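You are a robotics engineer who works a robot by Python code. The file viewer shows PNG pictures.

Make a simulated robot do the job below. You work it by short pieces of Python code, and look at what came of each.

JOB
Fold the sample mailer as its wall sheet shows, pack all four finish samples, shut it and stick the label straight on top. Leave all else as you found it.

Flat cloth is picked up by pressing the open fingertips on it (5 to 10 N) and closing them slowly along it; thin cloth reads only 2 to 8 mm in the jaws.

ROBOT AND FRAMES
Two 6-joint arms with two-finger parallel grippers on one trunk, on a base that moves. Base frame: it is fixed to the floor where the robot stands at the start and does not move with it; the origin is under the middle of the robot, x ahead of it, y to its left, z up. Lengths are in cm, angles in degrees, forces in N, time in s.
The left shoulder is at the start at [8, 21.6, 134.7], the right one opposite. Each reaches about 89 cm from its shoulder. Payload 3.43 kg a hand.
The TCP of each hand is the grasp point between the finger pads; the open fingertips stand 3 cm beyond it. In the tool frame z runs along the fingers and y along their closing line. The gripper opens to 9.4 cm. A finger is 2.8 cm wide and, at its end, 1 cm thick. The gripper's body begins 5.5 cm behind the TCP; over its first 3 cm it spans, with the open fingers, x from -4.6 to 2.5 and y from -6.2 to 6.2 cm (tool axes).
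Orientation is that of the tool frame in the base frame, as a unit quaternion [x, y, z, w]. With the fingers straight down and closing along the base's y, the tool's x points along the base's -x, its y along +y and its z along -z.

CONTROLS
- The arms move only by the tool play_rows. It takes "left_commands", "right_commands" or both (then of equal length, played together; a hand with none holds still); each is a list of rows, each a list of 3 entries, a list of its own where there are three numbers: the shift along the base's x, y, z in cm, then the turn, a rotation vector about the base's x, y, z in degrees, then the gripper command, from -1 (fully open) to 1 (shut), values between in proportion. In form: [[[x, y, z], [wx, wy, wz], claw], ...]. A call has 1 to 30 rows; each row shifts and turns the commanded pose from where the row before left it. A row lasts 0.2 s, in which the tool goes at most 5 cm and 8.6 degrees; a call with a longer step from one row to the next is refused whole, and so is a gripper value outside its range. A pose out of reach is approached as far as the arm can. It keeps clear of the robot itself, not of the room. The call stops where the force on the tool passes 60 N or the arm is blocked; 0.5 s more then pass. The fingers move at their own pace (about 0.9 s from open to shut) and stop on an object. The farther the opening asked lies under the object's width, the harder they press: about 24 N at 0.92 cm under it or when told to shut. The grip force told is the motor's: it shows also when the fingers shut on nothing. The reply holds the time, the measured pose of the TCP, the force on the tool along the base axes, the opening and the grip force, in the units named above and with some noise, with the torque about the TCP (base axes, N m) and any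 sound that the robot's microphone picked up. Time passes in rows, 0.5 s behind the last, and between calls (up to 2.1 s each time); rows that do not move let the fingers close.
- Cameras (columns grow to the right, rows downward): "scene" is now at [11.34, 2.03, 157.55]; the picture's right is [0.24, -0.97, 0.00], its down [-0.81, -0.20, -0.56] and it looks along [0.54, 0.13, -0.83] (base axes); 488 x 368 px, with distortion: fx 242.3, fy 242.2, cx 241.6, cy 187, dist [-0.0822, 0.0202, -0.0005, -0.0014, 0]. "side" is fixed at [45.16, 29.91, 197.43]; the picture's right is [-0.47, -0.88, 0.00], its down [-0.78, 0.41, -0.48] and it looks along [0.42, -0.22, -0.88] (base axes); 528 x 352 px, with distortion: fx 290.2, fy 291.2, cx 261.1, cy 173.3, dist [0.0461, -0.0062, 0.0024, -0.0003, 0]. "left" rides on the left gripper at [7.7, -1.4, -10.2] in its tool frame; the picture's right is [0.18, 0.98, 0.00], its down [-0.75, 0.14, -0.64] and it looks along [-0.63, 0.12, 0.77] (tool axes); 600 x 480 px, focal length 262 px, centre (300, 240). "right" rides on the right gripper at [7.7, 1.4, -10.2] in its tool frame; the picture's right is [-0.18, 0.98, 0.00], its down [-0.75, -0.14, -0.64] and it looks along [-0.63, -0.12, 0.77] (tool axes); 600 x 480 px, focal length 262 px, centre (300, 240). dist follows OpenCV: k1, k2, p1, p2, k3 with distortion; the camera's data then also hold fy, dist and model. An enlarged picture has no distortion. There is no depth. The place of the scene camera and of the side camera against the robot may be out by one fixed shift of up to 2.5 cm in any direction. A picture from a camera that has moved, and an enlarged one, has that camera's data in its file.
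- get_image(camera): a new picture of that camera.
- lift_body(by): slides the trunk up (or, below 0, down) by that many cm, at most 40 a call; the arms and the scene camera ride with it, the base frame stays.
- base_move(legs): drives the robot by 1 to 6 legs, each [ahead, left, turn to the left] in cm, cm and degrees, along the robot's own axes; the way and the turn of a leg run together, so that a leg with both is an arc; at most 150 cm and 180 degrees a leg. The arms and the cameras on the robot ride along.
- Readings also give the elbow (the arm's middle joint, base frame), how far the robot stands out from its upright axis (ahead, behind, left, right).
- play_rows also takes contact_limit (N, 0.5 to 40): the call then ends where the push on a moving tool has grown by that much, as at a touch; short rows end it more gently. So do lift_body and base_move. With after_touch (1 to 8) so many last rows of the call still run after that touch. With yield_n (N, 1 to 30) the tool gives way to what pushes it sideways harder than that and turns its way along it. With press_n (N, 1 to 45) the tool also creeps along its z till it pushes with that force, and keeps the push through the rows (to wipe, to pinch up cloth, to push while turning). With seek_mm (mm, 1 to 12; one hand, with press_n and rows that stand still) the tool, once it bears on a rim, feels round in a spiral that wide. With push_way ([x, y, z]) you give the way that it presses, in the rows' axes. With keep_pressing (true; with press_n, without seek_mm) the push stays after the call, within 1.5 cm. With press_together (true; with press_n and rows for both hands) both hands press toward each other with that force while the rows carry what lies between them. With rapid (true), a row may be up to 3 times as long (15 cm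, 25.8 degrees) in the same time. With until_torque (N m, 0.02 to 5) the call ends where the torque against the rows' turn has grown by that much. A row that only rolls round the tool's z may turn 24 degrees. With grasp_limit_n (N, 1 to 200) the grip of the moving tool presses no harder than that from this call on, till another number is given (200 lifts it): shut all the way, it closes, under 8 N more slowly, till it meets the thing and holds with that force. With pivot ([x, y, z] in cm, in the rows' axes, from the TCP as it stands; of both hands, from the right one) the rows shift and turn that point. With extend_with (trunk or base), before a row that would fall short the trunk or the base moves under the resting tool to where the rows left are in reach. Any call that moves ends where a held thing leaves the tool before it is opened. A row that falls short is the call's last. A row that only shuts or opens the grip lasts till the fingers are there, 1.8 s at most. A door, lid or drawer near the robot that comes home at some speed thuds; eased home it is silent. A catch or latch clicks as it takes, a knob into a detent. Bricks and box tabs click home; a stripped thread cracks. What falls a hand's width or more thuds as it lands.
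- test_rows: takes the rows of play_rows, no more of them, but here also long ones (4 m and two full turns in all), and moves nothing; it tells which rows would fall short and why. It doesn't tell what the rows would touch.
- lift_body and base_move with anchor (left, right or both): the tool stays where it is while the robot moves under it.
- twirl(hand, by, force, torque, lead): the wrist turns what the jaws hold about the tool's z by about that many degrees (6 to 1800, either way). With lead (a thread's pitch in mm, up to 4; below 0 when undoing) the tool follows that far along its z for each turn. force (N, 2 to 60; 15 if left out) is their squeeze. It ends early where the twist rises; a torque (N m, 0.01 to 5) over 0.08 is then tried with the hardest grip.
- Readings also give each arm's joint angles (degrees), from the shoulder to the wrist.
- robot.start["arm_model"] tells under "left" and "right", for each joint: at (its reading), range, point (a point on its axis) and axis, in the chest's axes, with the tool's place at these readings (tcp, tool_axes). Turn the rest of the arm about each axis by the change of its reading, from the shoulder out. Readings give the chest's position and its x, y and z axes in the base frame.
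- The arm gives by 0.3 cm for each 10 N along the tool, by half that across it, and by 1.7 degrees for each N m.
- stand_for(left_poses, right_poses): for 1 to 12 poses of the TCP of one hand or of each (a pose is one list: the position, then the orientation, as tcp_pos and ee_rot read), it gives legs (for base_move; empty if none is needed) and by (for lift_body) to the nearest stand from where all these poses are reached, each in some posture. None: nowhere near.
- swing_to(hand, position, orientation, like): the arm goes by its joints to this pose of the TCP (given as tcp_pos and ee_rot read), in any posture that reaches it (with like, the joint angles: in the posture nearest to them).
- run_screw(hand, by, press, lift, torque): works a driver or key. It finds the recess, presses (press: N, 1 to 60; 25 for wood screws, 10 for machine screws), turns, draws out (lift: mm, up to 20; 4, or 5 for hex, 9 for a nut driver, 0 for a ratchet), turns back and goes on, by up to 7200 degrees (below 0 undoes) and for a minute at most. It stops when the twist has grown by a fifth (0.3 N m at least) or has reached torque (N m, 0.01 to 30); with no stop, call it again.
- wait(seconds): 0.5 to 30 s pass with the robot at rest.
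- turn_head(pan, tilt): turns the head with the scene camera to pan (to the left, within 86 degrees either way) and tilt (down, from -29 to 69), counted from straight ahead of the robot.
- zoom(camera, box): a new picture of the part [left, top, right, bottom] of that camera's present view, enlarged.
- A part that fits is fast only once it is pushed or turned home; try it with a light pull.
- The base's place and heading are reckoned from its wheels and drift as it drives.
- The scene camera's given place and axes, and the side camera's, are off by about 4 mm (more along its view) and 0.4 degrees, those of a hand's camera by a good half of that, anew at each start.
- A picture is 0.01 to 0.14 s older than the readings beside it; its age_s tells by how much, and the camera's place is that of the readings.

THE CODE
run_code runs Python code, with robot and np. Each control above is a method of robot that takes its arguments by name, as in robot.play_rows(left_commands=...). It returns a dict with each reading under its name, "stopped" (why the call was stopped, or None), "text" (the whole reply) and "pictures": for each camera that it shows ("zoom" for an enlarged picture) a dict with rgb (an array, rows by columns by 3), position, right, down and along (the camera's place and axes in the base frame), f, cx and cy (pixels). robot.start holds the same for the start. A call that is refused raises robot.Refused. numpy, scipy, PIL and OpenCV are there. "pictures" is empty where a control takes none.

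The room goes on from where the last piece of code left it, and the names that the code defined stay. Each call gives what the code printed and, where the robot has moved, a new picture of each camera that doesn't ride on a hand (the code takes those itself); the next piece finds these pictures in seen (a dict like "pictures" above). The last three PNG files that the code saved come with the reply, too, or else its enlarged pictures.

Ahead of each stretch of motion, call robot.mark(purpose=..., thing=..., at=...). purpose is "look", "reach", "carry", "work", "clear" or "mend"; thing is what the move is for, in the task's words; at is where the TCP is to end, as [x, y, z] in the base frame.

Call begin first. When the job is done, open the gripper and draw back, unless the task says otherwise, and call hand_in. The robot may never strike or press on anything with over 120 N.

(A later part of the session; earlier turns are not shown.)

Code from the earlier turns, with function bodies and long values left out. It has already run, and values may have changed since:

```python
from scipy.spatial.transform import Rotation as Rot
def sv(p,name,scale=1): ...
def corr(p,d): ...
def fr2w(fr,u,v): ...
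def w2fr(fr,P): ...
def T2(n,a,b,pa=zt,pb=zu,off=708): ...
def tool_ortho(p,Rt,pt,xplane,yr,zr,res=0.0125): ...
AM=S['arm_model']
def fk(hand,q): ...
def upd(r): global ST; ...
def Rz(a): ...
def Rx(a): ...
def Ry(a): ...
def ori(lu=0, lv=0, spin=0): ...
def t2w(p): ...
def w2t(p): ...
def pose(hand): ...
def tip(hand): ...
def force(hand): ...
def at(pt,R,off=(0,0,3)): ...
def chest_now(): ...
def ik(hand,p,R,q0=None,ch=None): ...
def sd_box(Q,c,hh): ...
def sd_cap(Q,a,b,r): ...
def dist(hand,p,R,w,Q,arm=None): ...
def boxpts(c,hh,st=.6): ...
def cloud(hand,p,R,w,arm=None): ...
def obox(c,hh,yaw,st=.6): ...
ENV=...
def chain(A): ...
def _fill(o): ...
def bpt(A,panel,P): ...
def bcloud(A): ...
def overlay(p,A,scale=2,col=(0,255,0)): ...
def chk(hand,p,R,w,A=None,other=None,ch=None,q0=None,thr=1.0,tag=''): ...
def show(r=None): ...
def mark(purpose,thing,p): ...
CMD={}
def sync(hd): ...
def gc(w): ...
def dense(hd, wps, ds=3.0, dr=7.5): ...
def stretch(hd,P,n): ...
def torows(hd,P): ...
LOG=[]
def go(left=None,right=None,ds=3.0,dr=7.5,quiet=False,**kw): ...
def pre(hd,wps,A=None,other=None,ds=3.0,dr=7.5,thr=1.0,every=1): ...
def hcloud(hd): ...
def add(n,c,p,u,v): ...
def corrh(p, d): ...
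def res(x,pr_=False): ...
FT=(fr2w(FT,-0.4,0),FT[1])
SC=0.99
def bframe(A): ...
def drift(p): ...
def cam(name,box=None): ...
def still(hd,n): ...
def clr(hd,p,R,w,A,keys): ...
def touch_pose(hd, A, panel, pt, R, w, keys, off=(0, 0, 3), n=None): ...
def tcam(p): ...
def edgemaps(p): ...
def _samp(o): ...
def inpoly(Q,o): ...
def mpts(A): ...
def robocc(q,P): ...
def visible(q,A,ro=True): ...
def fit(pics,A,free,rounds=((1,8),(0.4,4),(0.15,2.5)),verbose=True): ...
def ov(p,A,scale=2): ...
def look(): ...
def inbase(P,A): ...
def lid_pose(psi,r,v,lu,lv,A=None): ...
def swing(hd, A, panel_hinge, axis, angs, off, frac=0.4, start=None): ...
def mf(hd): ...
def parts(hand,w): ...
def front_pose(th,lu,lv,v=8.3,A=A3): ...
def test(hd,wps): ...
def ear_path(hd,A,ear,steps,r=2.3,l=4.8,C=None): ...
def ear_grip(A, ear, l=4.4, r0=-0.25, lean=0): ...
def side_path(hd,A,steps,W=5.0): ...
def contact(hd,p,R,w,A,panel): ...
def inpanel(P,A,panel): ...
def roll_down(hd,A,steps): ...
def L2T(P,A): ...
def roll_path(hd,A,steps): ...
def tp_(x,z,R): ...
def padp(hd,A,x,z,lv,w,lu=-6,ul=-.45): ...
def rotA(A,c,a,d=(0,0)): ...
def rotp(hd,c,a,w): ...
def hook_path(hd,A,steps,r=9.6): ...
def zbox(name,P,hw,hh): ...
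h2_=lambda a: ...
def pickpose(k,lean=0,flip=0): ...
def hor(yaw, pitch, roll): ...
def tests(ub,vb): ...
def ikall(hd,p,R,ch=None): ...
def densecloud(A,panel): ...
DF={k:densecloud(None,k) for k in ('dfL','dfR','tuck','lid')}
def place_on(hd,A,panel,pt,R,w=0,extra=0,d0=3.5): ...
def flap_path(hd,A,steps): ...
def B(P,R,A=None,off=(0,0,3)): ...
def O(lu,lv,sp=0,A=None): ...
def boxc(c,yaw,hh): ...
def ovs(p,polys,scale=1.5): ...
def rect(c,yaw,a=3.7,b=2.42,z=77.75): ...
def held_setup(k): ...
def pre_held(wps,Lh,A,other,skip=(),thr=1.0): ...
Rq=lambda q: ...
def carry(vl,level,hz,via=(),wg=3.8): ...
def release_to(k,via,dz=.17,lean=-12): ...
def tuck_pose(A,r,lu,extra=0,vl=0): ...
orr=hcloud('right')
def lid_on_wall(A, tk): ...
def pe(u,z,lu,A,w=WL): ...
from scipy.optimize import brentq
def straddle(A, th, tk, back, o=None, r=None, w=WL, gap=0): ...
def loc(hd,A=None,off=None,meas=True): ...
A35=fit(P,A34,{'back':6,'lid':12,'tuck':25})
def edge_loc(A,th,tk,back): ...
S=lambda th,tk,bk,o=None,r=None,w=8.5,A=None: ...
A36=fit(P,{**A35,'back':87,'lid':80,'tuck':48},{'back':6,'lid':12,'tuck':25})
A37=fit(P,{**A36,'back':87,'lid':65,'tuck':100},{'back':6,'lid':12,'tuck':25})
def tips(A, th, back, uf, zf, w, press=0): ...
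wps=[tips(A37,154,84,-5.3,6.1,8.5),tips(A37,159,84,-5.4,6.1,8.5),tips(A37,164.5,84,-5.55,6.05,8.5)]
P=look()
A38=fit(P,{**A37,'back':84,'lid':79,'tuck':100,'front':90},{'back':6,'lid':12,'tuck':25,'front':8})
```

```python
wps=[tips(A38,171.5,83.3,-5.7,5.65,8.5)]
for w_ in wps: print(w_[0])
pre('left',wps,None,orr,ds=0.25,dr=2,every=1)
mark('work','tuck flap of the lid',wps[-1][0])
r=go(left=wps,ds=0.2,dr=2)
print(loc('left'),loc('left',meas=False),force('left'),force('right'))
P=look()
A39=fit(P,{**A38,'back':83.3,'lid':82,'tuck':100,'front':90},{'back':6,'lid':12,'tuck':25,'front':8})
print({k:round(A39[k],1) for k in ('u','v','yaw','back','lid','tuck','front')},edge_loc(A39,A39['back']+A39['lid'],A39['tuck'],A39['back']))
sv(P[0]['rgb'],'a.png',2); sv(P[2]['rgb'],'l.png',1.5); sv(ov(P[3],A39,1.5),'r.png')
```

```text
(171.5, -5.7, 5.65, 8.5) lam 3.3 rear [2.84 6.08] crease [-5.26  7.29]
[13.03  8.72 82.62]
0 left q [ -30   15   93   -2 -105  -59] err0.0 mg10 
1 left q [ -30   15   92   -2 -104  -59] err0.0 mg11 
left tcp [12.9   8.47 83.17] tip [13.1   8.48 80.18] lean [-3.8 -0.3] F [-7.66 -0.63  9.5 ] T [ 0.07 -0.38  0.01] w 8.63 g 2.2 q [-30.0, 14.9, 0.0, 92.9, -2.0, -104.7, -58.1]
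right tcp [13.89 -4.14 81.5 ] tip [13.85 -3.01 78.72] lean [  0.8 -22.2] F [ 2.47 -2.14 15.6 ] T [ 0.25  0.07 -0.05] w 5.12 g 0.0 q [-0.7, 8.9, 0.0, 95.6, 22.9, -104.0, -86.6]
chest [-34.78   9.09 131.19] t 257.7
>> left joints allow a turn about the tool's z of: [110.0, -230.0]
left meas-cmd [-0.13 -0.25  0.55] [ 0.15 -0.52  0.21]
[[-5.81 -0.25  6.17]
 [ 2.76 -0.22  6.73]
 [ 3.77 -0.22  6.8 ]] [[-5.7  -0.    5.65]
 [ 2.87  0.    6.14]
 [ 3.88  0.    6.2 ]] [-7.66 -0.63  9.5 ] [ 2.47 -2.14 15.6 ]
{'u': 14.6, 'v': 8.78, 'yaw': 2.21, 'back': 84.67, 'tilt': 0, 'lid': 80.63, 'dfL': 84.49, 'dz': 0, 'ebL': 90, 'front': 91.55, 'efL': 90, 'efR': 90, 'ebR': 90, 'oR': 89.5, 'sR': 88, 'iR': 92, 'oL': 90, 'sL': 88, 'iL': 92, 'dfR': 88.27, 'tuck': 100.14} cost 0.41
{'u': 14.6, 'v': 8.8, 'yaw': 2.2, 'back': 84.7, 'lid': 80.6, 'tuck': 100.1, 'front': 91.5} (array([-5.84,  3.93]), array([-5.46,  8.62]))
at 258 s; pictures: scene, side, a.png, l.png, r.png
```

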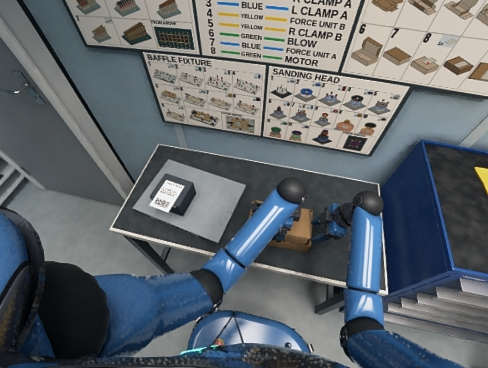

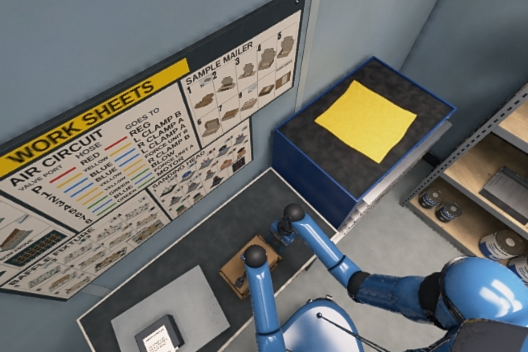

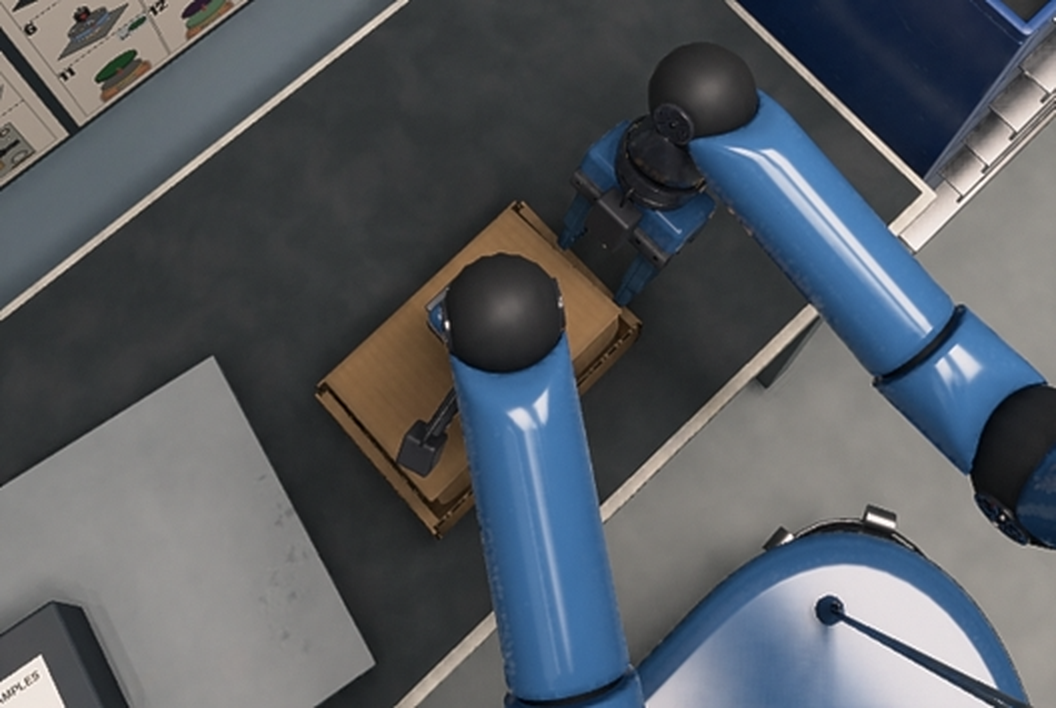

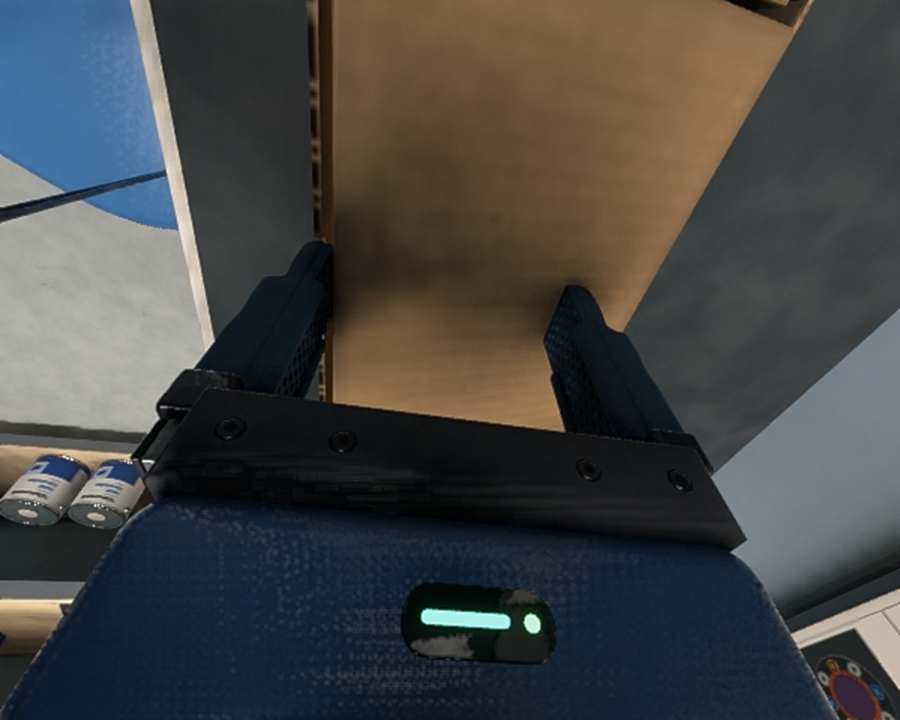

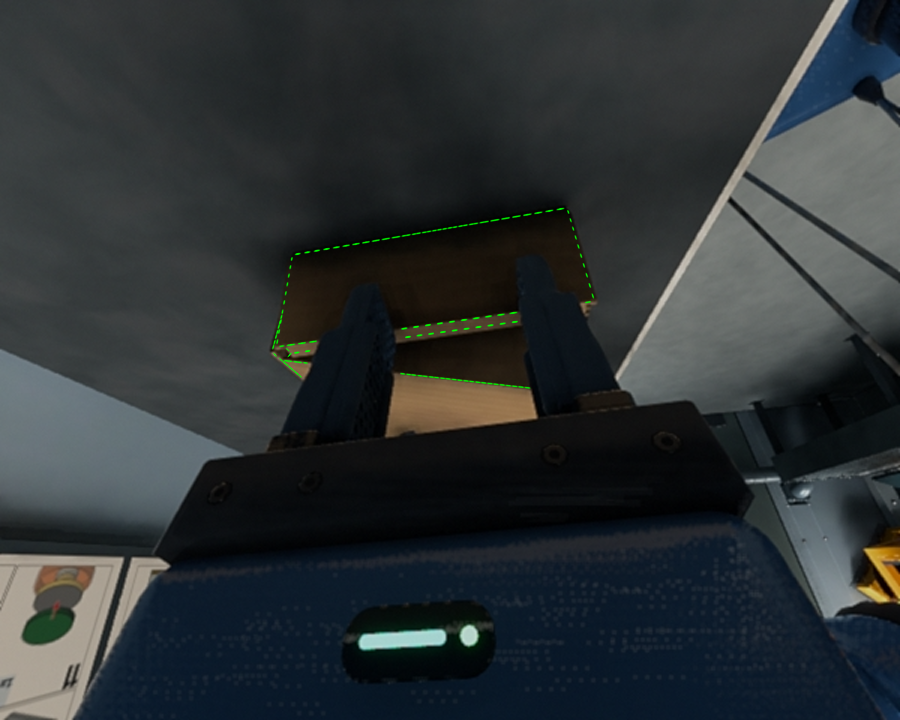

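```python
wps=[tips(A39,172,86,-6.9,5.8,8.5),tips(A39,173,88,-8.2,5.7,8.0),tips(A39,177,89,-8.4,5.1,6.3),tips(A39,181,90,-8.3,4.55,4.8)]
for w_ in wps: print(w_[0])
pre('left',wps,None,orr,ds=0.7,dr=3,every=1)
mark('work','lid of the mailer',wps[-1][0])
r=go(left=wps,ds=0.6,dr=3)
print(loc('left'),loc('left',meas=False),force('left'),force('right'))
P=look()
A40=fit(P,{**A39,'back':88,'lid':91,'tuck':90,'front':88},{'back':6,'lid':8,'front':8,'u':.5,'v':.5,'yaw':2})
print({k:round(A40[k],1) for k in ('u','v','yaw','back','lid','tuck','front')},edge_loc(A40,A40['back']+A40['lid'],A40['tuck'],A40['back']))
sv(P[0]['rgb'],'a.png',2); sv(P[2]['rgb'],'l.png',1.5); sv(ov(P[3],A40,1.5),'r.png')
```

```text
(172, -6.9, 5.8, 8.5) lam 3.0 rear [1.66 6.19] crease [-5.53  7.2 ]
(173, -8.2, 5.7, 8.0) lam 4.7 rear [-0.15  6.3 ] crease [-5.75  6.99]
(177, -8.4, 5.1, 6.3) lam 7.8 rear [-2.07  5.91] crease [-5.92  6.11]
(181, -8.3, 4.55, 4.8) lam 9.1 rear [-3.48  5.27] crease [-6.04  5.22]
[11.86  8.67 82.75]
[10.22  8.61 82.75]
[ 9.    8.56 82.24]
[ 8.28  8.53 81.64]
0 left q [ -30   14   93   -2 -105  -58] err0.0 mg10 
1 left q [ -30   14   94   -2 -105  -58] err0.0 mg10 
2 left q [ -31   13   96   -2 -105  -57] err0.0 mg10 
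3 left q [ -31   12   97   -2 -105  -57] err0.0 mg10 
4 left q [ -32   11   98   -3 -105  -56] err0.0 mg10 
5 left q [ -33    9  100   -4 -104  -56] err0.0 mg11 
6 left q [ -34    8  101   -5 -102  -55] err0.0 mg13 
7 left q [ -34    7  102   -5 -102  -55] err0.0 mg13 
8 left q [ -35    6  102   -6 -101  -54] err0.0 mg14 
left tcp [ 8.33  8.28 81.72] tip [ 8.8   8.3  78.76] lean [-8.9 -0.3] F [0.05 0.19 0.5 ] T [-0.01 -0.02 -0.01] w 4.8 g 0.2 q [-35.3, 6.2, 0.0, 101.7, -5.6, -100.8, -53.7]
right tcp [13.9  -4.15 81.49] tip [13.86 -3.02 78.71] lean [  0.8 -22.2] F [ 0.8  -3.07 17.8 ] T [ 0.34  0.08 -0.05] w 5.12 g 0.1 q [-0.7, 8.8, 0.0, 95.8, 23.0, -104.1, -86.7]
chest [-34.74   9.11 131.19] t 260.0
>> left joints allow a turn about the tool's z of: [110.0, -220.0]
left meas-cmd [ 0.05 -0.25  0.08] [-0.02  0.22  0.09]
[[-8.27 -0.26  4.64]
 [-3.48 -0.25  5.39]
 [-2.48 -0.25  5.55]] [[-8.3   0.    4.55]
 [-3.51  0.    5.32]
 [-2.52  0.    5.48]] [0.05 0.19 0.5 ] [ 0.8  -3.07 17.8 ]
{'u': 14.72, 'v': 8.76, 'yaw': 2.12, 'back': 87.94, 'tilt': 0, 'lid': 100.04, 'dfL': 84.49, 'dz': 0, 'ebL': 90, 'front': 91.13, 'efL': 90, 'efR': 90, 'ebR': 90, 'oR': 89.5, 'sR': 88, 'iR': 92, 'oL': 90, 'sL': 88, 'iL': 92, 'dfR': 88.27, 'tuck': 90} cost 0.38
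{'u': 14.7, 'v': 8.8, 'yaw': 2.1, 'back': 87.9, 'lid': 100.0, 'tuck': 90, 'front': 91.1} (array([-5.41, -1.13]), array([-6.07,  3.53]))
at 260 s; pictures: scene, side, a.png, l.png, r.png
```

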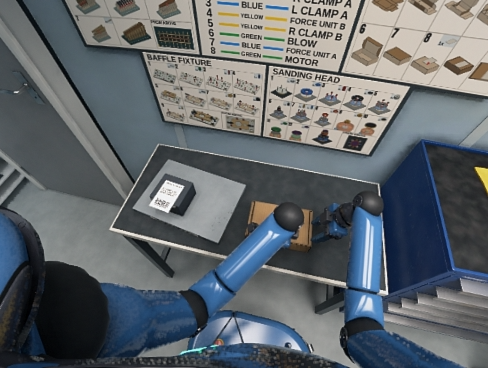

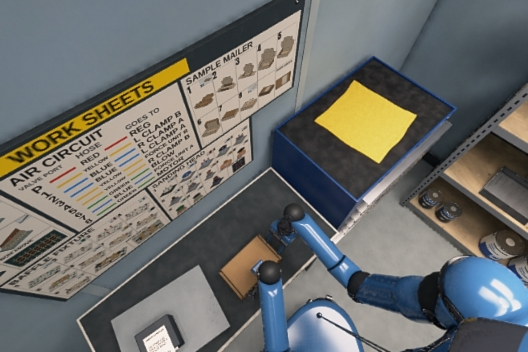

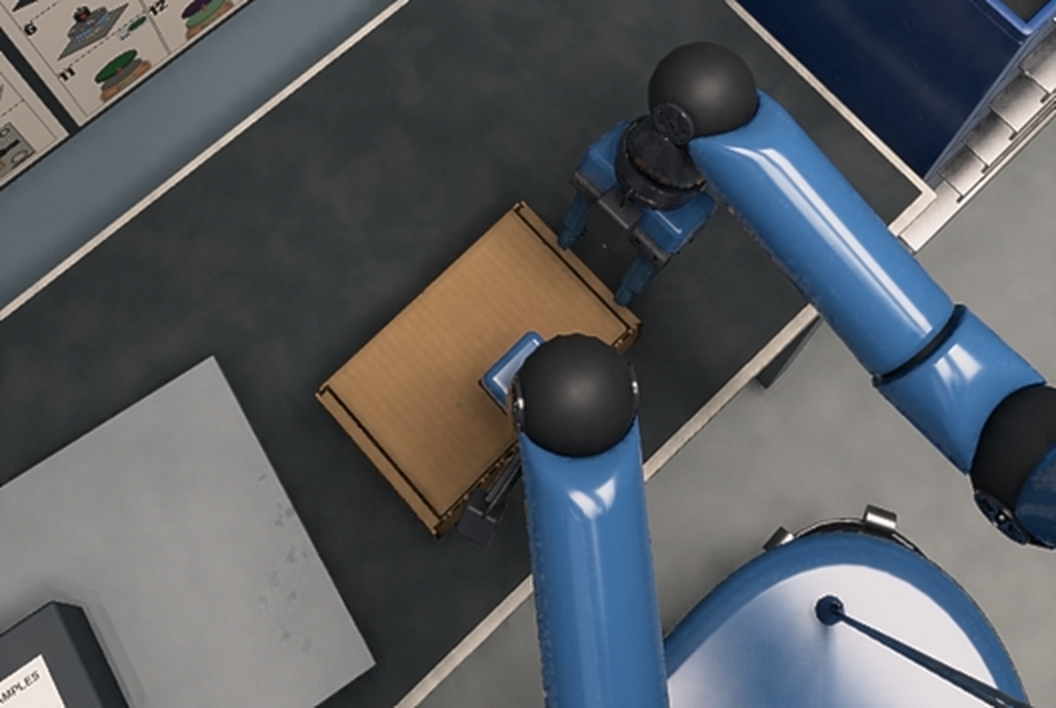

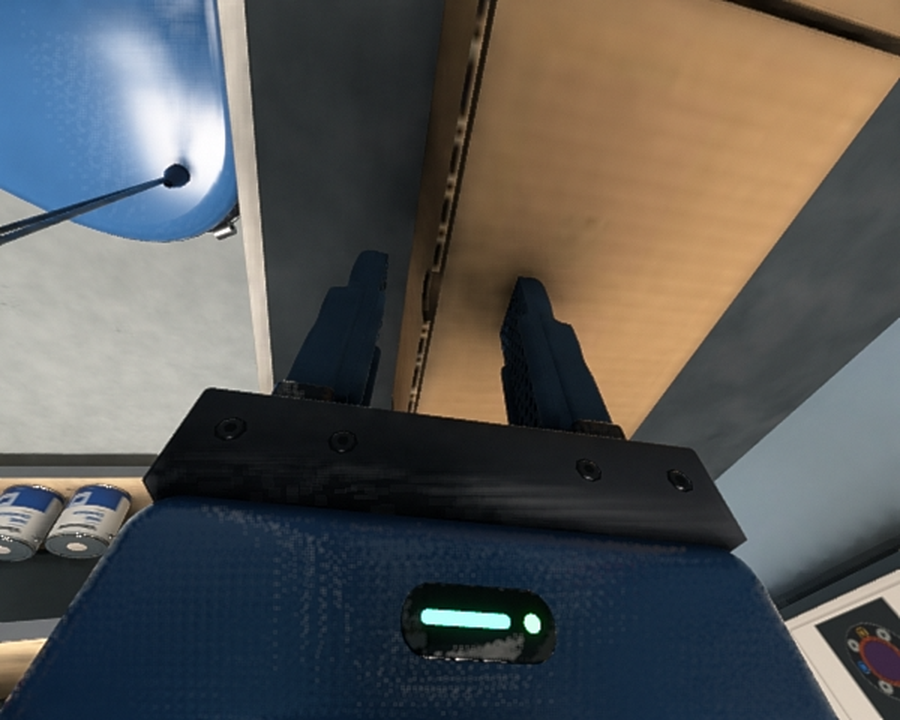

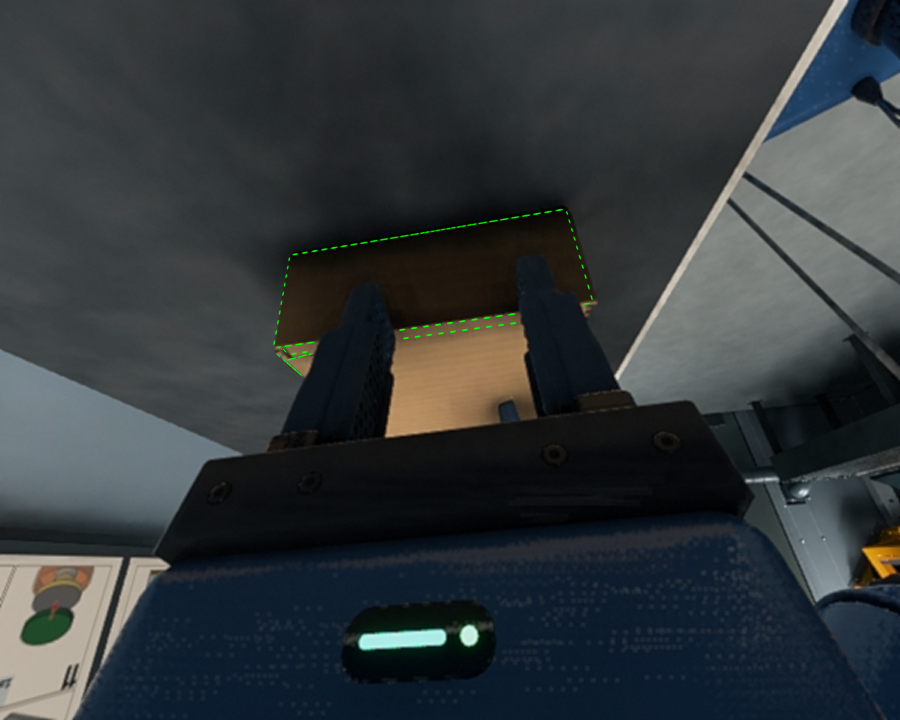

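```python
print(LOG[-1][:1200])
a=robot.zoom(camera='scene',box=[320,0,488,105])['pictures']['zoom']; sv(a['rgb'],'a.png',2)
b=robot.zoom(camera='side',box=[180,50,310,150])['pictures']['zoom']; sv(b['rgb'],'b.png',2)
c=robot.zoom(camera='scene',box=[140,160,210,230])['pictures']['zoom']; sv(c['rgb'],'c.png',2)
```

```text
clock: 260.0
left_tcp_pos: [61.39, 22.34, 81.72]
left_ee_rot: [0.601, 0.795, 0.062, 0.047]
left_force: [0.0, 0.2, 0.5]
left_wrist_torque: [-0.01, -0.02, -0.01]
left_width: 4.8
left_grip_force: 0.2
left_joint angles: [-35.3, 6.2, 0.0, 101.7, -5.6, -100.8, -53.7]
left_elbow: [29.03, 33.15, 95.7]
right_tcp_pos: [69.71, 11.55, 81.49]
right_ee_rot: [0.787, -0.586, -0.152, -0.118]
right_force: [1.5, -2.8, 17.8]
right_wrist_torque: [0.31, 0.16, -0.05]
right_width: 5.12
right_grip_force: 0.1
right_joint angles: [-0.7, 8.8, 0.0, 95.8, 23.0, -104.1, -86.7]
right_elbow: [41.3, -3.56, 96.0]
left joints allow a turn about the tool's z of: [110.0, -220.0]
trunk travel left (down, up): [-64.4, 19.6]
robot x, y, heading: [19.5, 12.94, 13.3]
stands out: [53.5, 37.3, 37.2, 36.4]
chest position: [19.32, 13.07, 131.19]
chest axes: [[0.9724, 0.2335, 0.0015], [-0.2335, 0.9724, -0.0001], [-0.0015, -0.0003, 1.0]]
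head pan, tilt: [13.7, 56.2]
at 260 s; pictures: a.png, b.png, c.png
```

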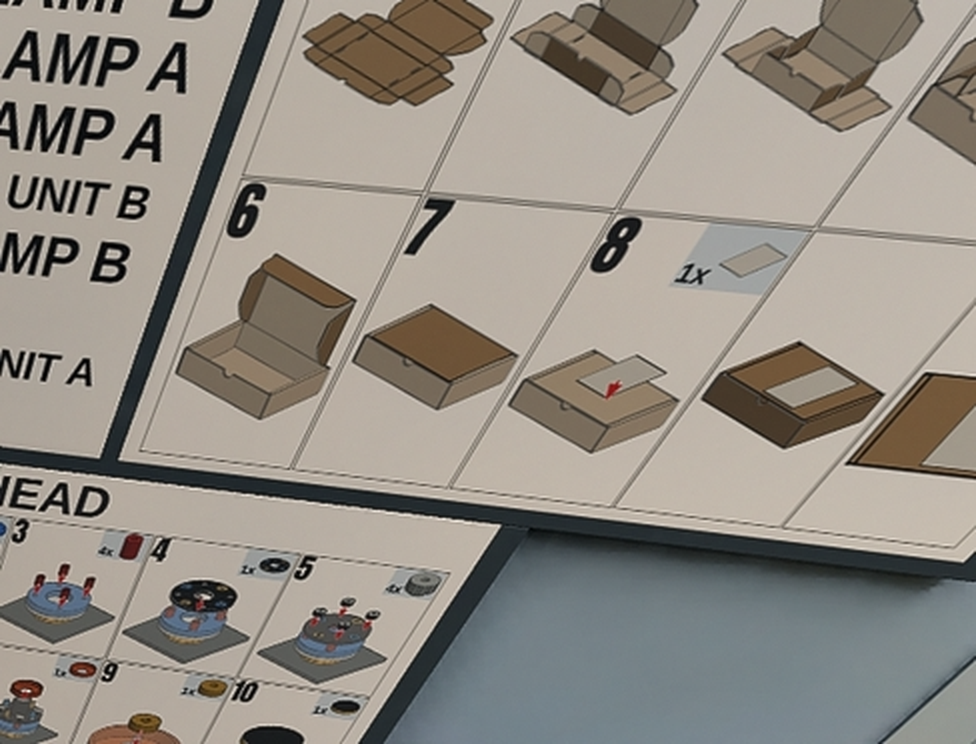

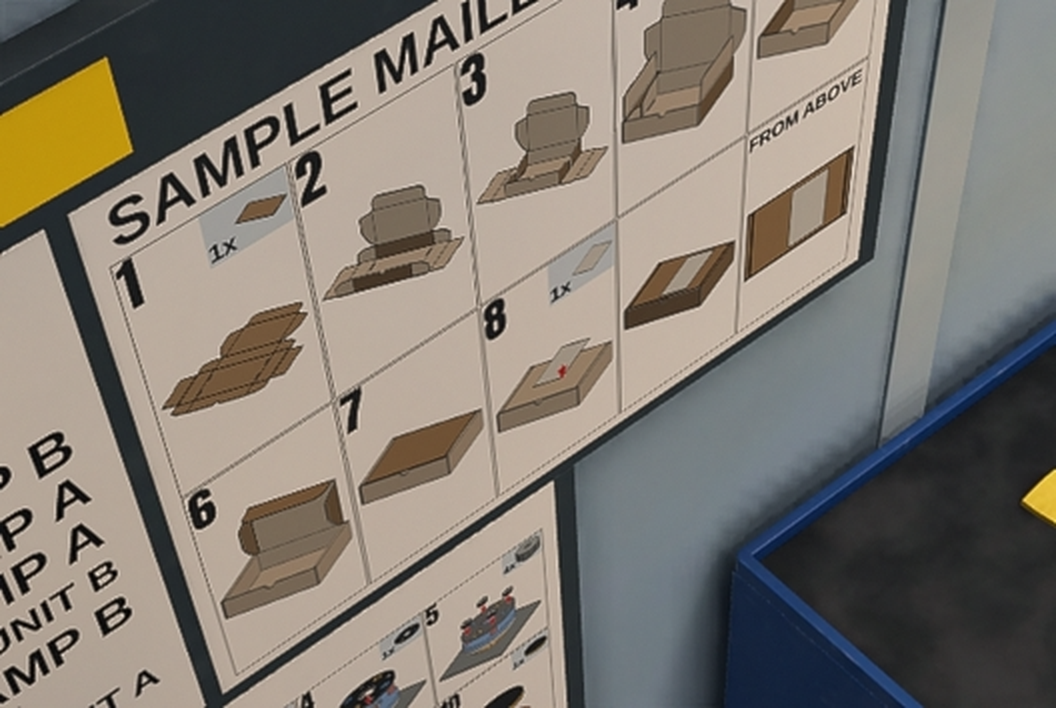

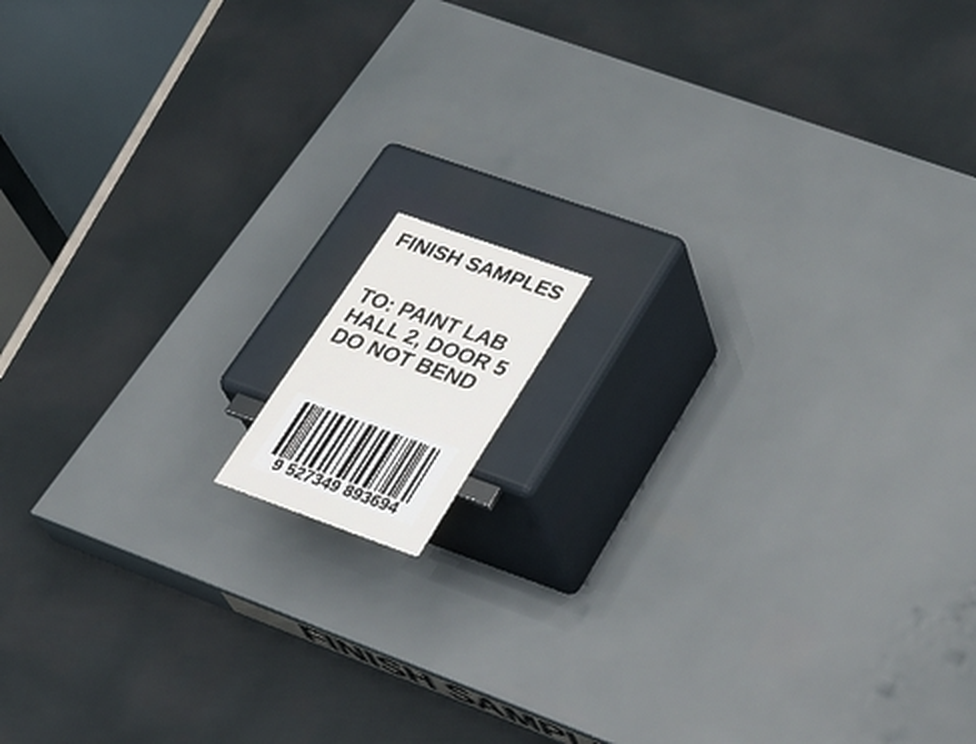

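```python
import re
print(AM['left']['range'])
for k in ('wal','gloss','satin','primer'): ENV.pop(k)
pl,Rl=CMD['left']; print(Rl,hor(2,81,90))
def HP(tp,yaw,pitch,w,ds=None):
    R=hor(yaw,pitch,90); x=(at(tp,R),R,w); return x if ds is None else x+(ds,)
def qs(hd,wps,ds=3.,dr=7.5,q=None,start=None,A=None,other=None,thr=1.0):
    old=CMD[hd]; 
    if start is not None: CMD[hd]=start[:2]
    D=dense(hd,wps,ds,dr); CMD[hd]=old
    for i,(p,R,w) in enumerate(D):
        q,arm=chk(hd,p,R,w,A,other,q0=q,thr=thr,tag=f'{i} tip{np.round(p+3*R[:,2],1)}')
    return q
wps=[HP((9,10,84),2,72,4.8),HP((12,20,88),0,50,4),HP((11,33,89),-3,25,3.5),HP((6,44,87),-6,8,3),HP((4.5,49.8,83.65),-7,0,3),HP((9.7,49.2,83.65),-7,0,3)]
q=qs('left',wps)
test('left',wps)
```

```text
[[-107.0, 107.0], [-66.0, 124.0], [0.0, 0.0], [2.0, 147.0], [-164.0, 164.0], [-115.0, 115.0], [-172.0, 172.0]]
[[-0.04  0.99  0.16]
 [ 1.    0.04  0.01]
 [-0.    0.16 -0.99]] [[-0.03  0.99  0.16]
 [ 1.    0.03  0.01]
 [ 0.    0.16 -0.99]]
0 tip[ 8.9  9.3 81.3] left q [ -36    4  108   -8 -102  -55] err0.0 mg13 
1 tip[ 9. 10. 84.] left q [ -36    3  114  -11 -103  -56] err0.0 mg12 
2 tip[ 9.8 12.5 85. ] left q [-34  -1 119 -13 -98 -59] err0.0 mg17 
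3 tip[10.5 15.  86. ] left q [-31  -5 123 -15 -93 -62] err0.0 mg22 
4 tip[11.3 17.5 87. ] left q [-28  -9 126 -16 -87 -65] err0.0 mg21 
5 tip[12. 20. 88.] left q [-24 -12 129 -16 -80 -68] err0.0 mg18 
6 tip[11.8 22.6 88.2] left q [-20 -17 131 -14 -71 -71] err0.0 mg16 
7 tip[11.7 25.2 88.4] left q [-14 -22 132 -11 -61 -76] err0.0 mg15 
8 tip[11.5 27.8 88.6] left q [ -7 -26 132  -5 -51 -84] err0.0 mg15 
9 tip[11.2 30.4 88.8] left q [  2 -29 130   6 -42 -96] err0.0 mg17 
10 tip[11. 33. 89.] left q [  12  -30  129   23  -36 -115] err0.0 mg18 
11 tip[10.  35.2 88.6] left q [  22  -32  126   42  -36 -136] err0.0 mg21 
12 tip[ 9.  37.4 88.2] left q [  32  -32  123   59  -41 -155] err0.0 mg17 
13 tip[ 8.  39.6 87.8] left q [  42  -31  120   71  -48 -168] err0.0 mg4 
14 tip[ 7.  41.8 87.4] left q [  51  -29  115   79  -56 -177] err0.0 mg-5 
15 tip[ 6. 44. 87.] left q [  59  -26  111   84  -64 -182] err0.0 mg-10 
16 tip[ 5.5 45.9 85.9] left q [  63  -23  105   87  -69 -187] err0.0 mg-15 
17 tip[ 5.  47.9 84.8] left q [  67  -20   98   91  -74 -191] err0.0 mg-19 
18 tip[ 4.5 49.8 83.6] left q [  70  -16   91   93  -78 -195] err0.0 mg-23 
19 tip[ 7.1 49.5 83.6] left q [  64  -15   90   95  -72 -195] err0.0 mg-23 
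20 tip[ 9.7 49.2 83.6] left q [  59  -13   89   96  -66 -196] err0.0 mg-24 
left hand would fall short: row 12, 13, 14, 15, 16, 17, 18, 19 (row 12: the arm would meet the robot's body; short by 1.2 cm and 2.0 degrees; the last pose is in reach with the trunk moved by 5.0 cm; with extend_with the robot looks for a place from which the rows are in reach)
at 260 s; pictures: scene, side
```

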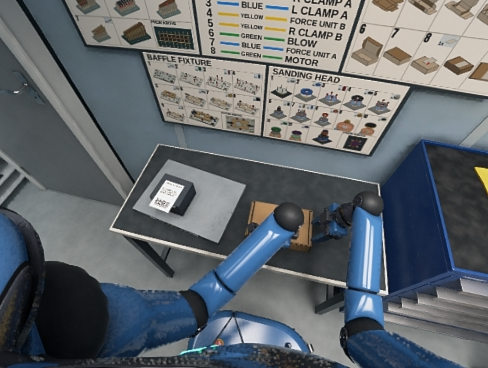

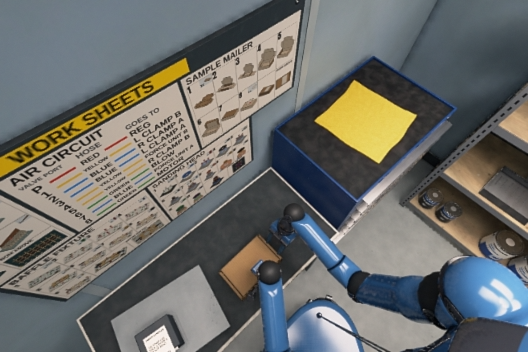

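```python
def W7(x):
    return [float(v) for v in np.r_[t2w(x[0]),Rot.from_matrix(Rz(FT[1])@x[1]).as_quat()]]
pick=HP((9.7,49.2,83.65),-7,0,3); prep=HP((5.5,49.7,83.65),-7,0,3); outp=HP((6.5,49.6,86.5),-7,0,3); plc=HP((10.6,8.6,80.3),2,7,0); back_=HP((5.5,8.4,81),2,7,1.5)
for nm,L_ in (('pick',[pick]),('prep',[prep]),('out',[outp]),('all',[pick,prep,outp,plc,back_])):
    r_=robot.stand_for(left_poses=[W7(x) for x in L_]); print(nm,r_['text'][:300])
cp,cR=chest_now()
for dz in (0,5,8,11):
    ch=(cp+[0,0,dz],cR); print('dz',dz)
    for x,q0 in ((pick,[59,-14,0,89,-84,67,-16]),(prep,[59,-14,0,89,-84,67,-16]),(outp,[59,-14,0,89,-84,67,-16]),(plc,[-57,-13,0,92,85,56,-160]),(back_,[-57,-13,0,92,85,56,-160])):
        q,e,mg,arm=ik('left',x[0],x[1],q0,ch); print(np.round(q),round(e,2),round(mg),'elbow',arm[3],'wrist',arm[5])
```

```text
pick legs: [[0.0, 0.0, -15.0]]
by: 0.0
prep legs: [[-7.5, 0.0, 0.0]]
by: 0.0
out legs: [[0.0, -7.5, 0.0]]
by: 0.0
all legs: [[0.0, -7.5, 0.0]]
by: -10.0
dz 0
[ 59. -13.   0.  89. -84.  66. -16.] 0.0 48 elbow [-29.17  26.59  95.1 ] wrist [-13.62  52.07  83.65]
[ 68. -16.   0.  91. -86.  75. -15.] 0.0 39 elbow [-28.99  24.98  95.31] wrist [-17.82  52.57  83.65]
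[ 66. -17.   0.  97. -87.  73. -10.] 0.0 41 elbow [-29.47  24.5   95.42] wrist [-16.82  52.47  86.5 ]
[ -59.  -10.    0.   85.   90.   60. -167.] 0.0 5 elbow [-28.22  33.15  94.91] wrist [-12.71   7.78  83.16]
[ -69.  -14.    0.   90.   93.   70. -168.] 0.0 4 elbow [-28.55  35.49  95.16] wrist [-17.81   7.58  83.86]
dz 5
[ 59. -10.   0.  76. -80.  68. -26.] 0.0 47 elbow [-27.97  28.56  99.87] wrist [-13.62  52.07  83.65]
[ 68. -12.   0.  78. -84.  76. -25.] 0.0 39 elbow [-28.13  27.1   99.99] wrist [-17.82  52.57  83.65]
[ 66. -14.   0.  85. -84.  74. -19.] 0.0 41 elbow [-28.74  26.12 100.13] wrist [-16.82  52.47  86.5 ]
[ -59.   -7.    0.   72.   84.   60. -156.] 0.0 16 elbow [-26.95  31.07  99.8 ] wrist [-12.71   7.78  83.16]
[ -69.  -10.    0.   77.   89.   70. -158.] 0.0 14 elbow [-27.74  33.38  99.91] wrist [-17.81   7.58  83.86]
dz 8
[ 59.  -7.   0.  66. -77.  69. -33.] 0.0 46 elbow [-26.96  30.22 102.8 ] wrist [-13.62  52.07  83.65]
[ 68.  -9.   0.  69. -82.  77. -31.] 0.0 38 elbow [-27.41  28.87 102.84] wrist [-17.82  52.57  83.65]
[ 66. -11.   0.  77. -83.  74. -25.] 0.0 41 elbow [-28.12  27.5  102.96] wrist [-16.82  52.47  86.5 ]
[ -59.   -3.    0.   62.   80.   61. -148.] 0.0 24 elbow [-25.86  29.28 102.83] wrist [-12.71   7.78  83.16]
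[ -69.   -7.    0.   68.   87.   70. -151.] 0.0 21 elbow [-27.06  31.61 102.81] wrist [-17.81   7.58  83.86]
dz 11
[ 59.  -3.   0.  55. -75.  71. -40.] 0.0 44 elbow [-25.6   32.44 105.86] wrist [-13.62  52.07  83.65]
[ 68.  -5.   0.  58. -81.  78. -38.] 0.0 37 elbow [-26.47  31.21 105.8 ] wrist [-17.82  52.57  83.65]
[ 66.  -8.   0.  68. -81.  75. -32.] 0.0 40 elbow [-27.32  29.27 105.82] wrist [-16.82  52.47  86.5 ]
[ -59.    1.    0.   49.   76.   63. -139.] 0.0 33 elbow [-24.34  26.79 106.08] wrist [-12.71   7.78  83.16]
[ -69.   -3.    0.   57.   84.   71. -143.] 0.0 29 elbow [-26.16  29.25 105.83] wrist [-17.81   7.58  83.86]
at 260 s; pictures: scene, side
```

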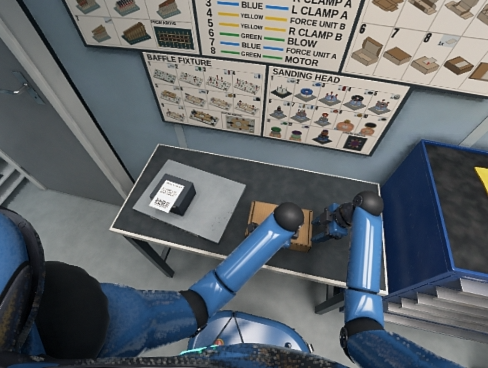

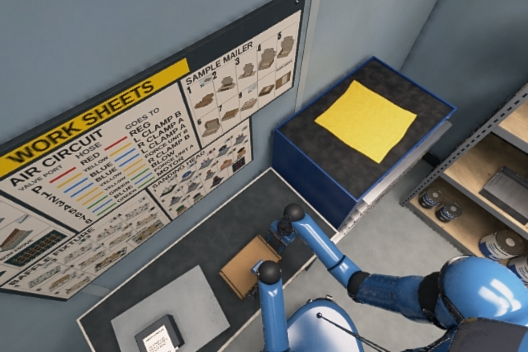

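```python
mark('clear','shut mailer',pose('left')[0]+[0,0,9])
r=upd(robot.lift_body(by=9)); LOG.append(r['text']); show(r); sync('left'); sync('right')
P=look()
A41=fit(P,{**A39,'back':88,'lid':92,'tuck':90,'front':90},{'back':4,'lid':3,'front':5,'u':.4,'v':.4,'yaw':1.5})
print({k:round(A41[k],2) for k in ('u','v','yaw','back','lid','tuck','front')},edge_loc(A41,A41['back']+A41['lid'],A41['tuck'],A41['back']))
sv(P[0]['rgb'],'a.png',2); sv(P[2]['rgb'],'l.png',1.5); sv(P[3]['rgb'],'r.png',1.5)
```

```text
left tcp [ 8.44  8.28 90.52] tip [ 8.89  8.31 87.56] lean [-8.8 -0.5] F [-0.12  0.34  0.2 ] T [0.03 0.01 0.04] w 4.77 g 0.2 q [-35.2, 6.2, 0.0, 101.6, -5.5, -100.8, -53.7]
right tcp [13.85 -4.05 89.59] tip [13.79 -2.94 86.8 ] lean [  1.3 -21.6] F [1.07 0.16 0.2 ] T [-0.   -0.02  0.01] w 5.12 g 0.1 q [-1.2, 8.5, 0.0, 94.8, 22.3, -103.3, -86.8]
chest [-34.41   9.07 140.27] t 261.7
{'u': 14.46, 'v': 8.72, 'yaw': 2.29, 'back': 86.69, 'tilt': 0, 'lid': 93.99, 'dfL': 84.49, 'dz': 0, 'ebL': 90, 'front': 96.28, 'efL': 90, 'efR': 90, 'ebR': 90, 'oR': 89.5, 'sR': 88, 'iR': 92, 'oL': 90, 'sL': 88, 'iL': 92, 'dfR': 88.27, 'tuck': 90} cost 0.39
{'u': 14.46, 'v': 8.72, 'yaw': 2.29, 'back': 86.69, 'lid': 93.99, 'tuck': 90, 'front': 96.28} (array([-6.02,  0.48]), array([-6.08,  5.18]))
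at 262 s; pictures: scene, side, a.png, l.png, r.png
```

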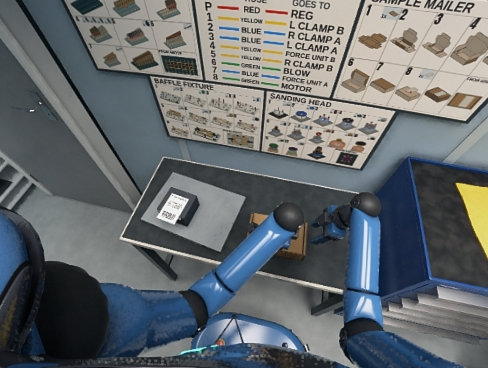

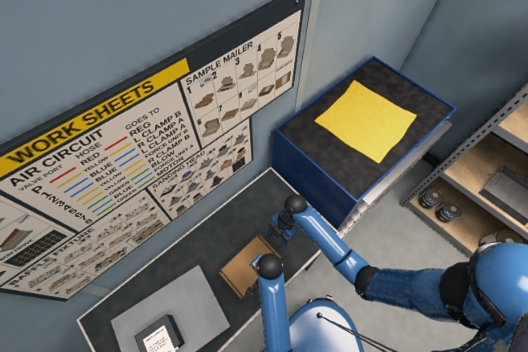

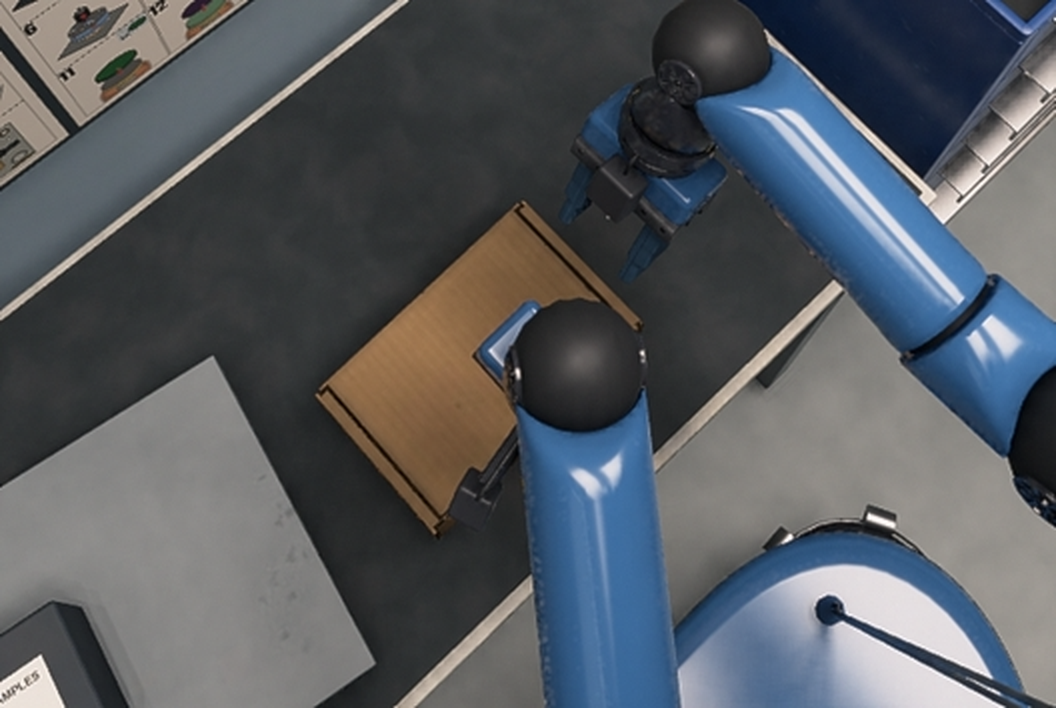

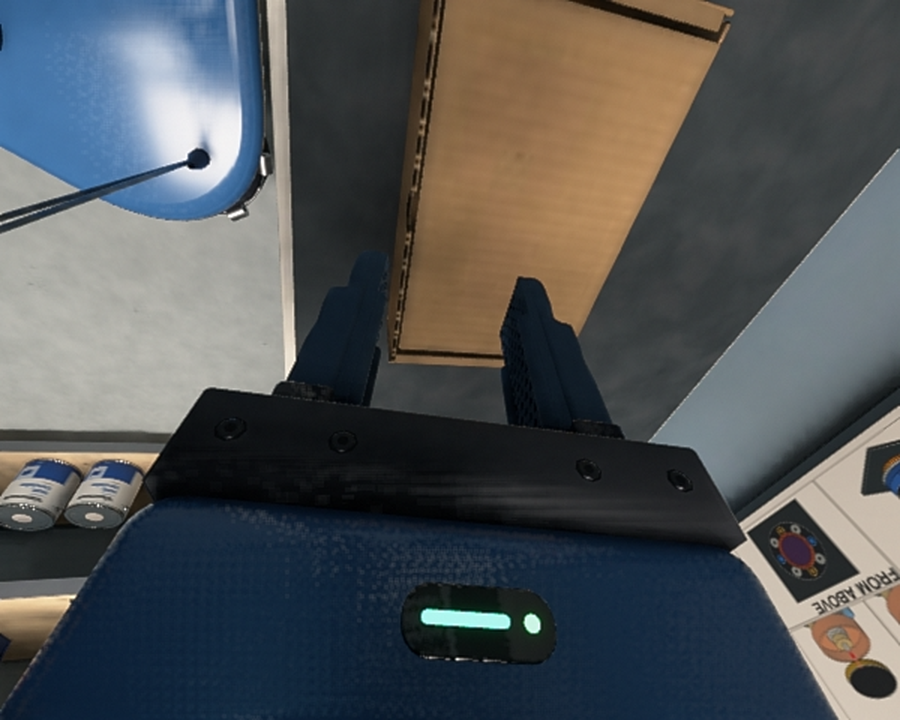

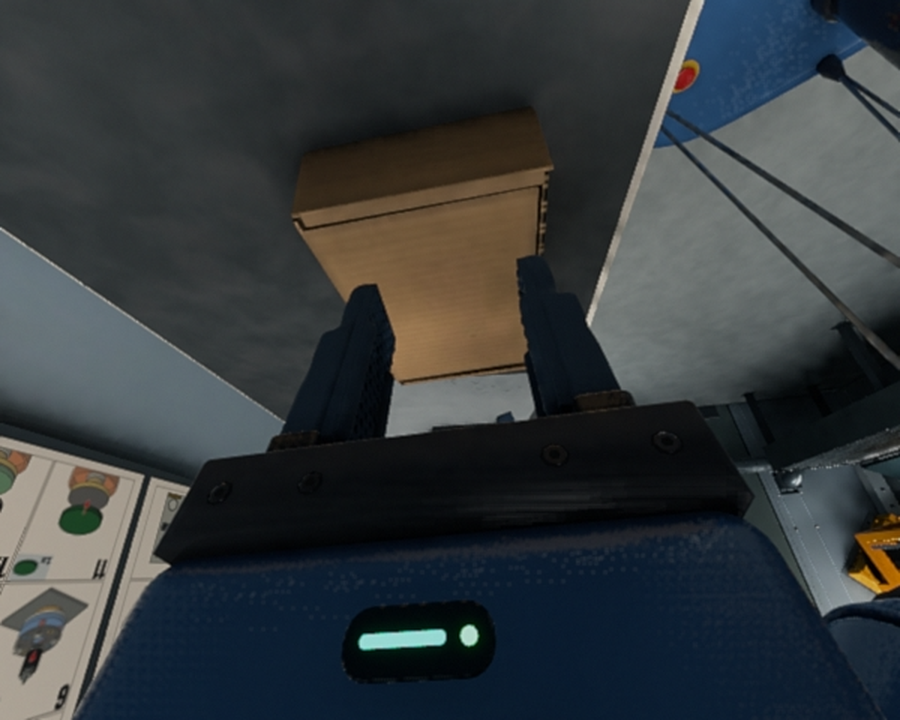

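```python
print(DF.keys() if isinstance(DF,dict) else '', )
LIDP=bpt(A41,'lid',DF['lid']); print(np.array(DF['lid']).min(0),np.array(DF['lid']).max(0))
lo,hi=np.array(DF['lid']).min(0),np.array(DF['lid']).max(0)
LC=np.array([bpt(A41,'lid',[x,y,-.1]) for x,y in((lo[0],lo[1]),(lo[0],hi[1]),(hi[0],hi[1]),(hi[0],lo[1]))]); print(LC,LC.mean(0))
zl=cam('left',[230,0,510,260]); zr=cam('right',[170,50,400,270]); zs=zbox('side',LC.mean(0),24,20)
sv(ovs(zl,[LC],1.5),'l.png'); sv(ovs(zr,[LC],1.5),'r.png'); sv(ovs(zs,[LC],2),'a.png')
```

```text
dict_keys(['dfL', 'dfR', 'tuck', 'lid'])
[12.15 -9.85  0.  ] [25.25  9.85  0.  ]
[[21.83 -0.75 79.23]
 [21.05 18.74 79.23]
 [ 8.09 18.22 79.07]
 [ 8.87 -1.27 79.07]] [14.96  8.74 79.15]
at 262 s; pictures: l.png, r.png, a.png
```

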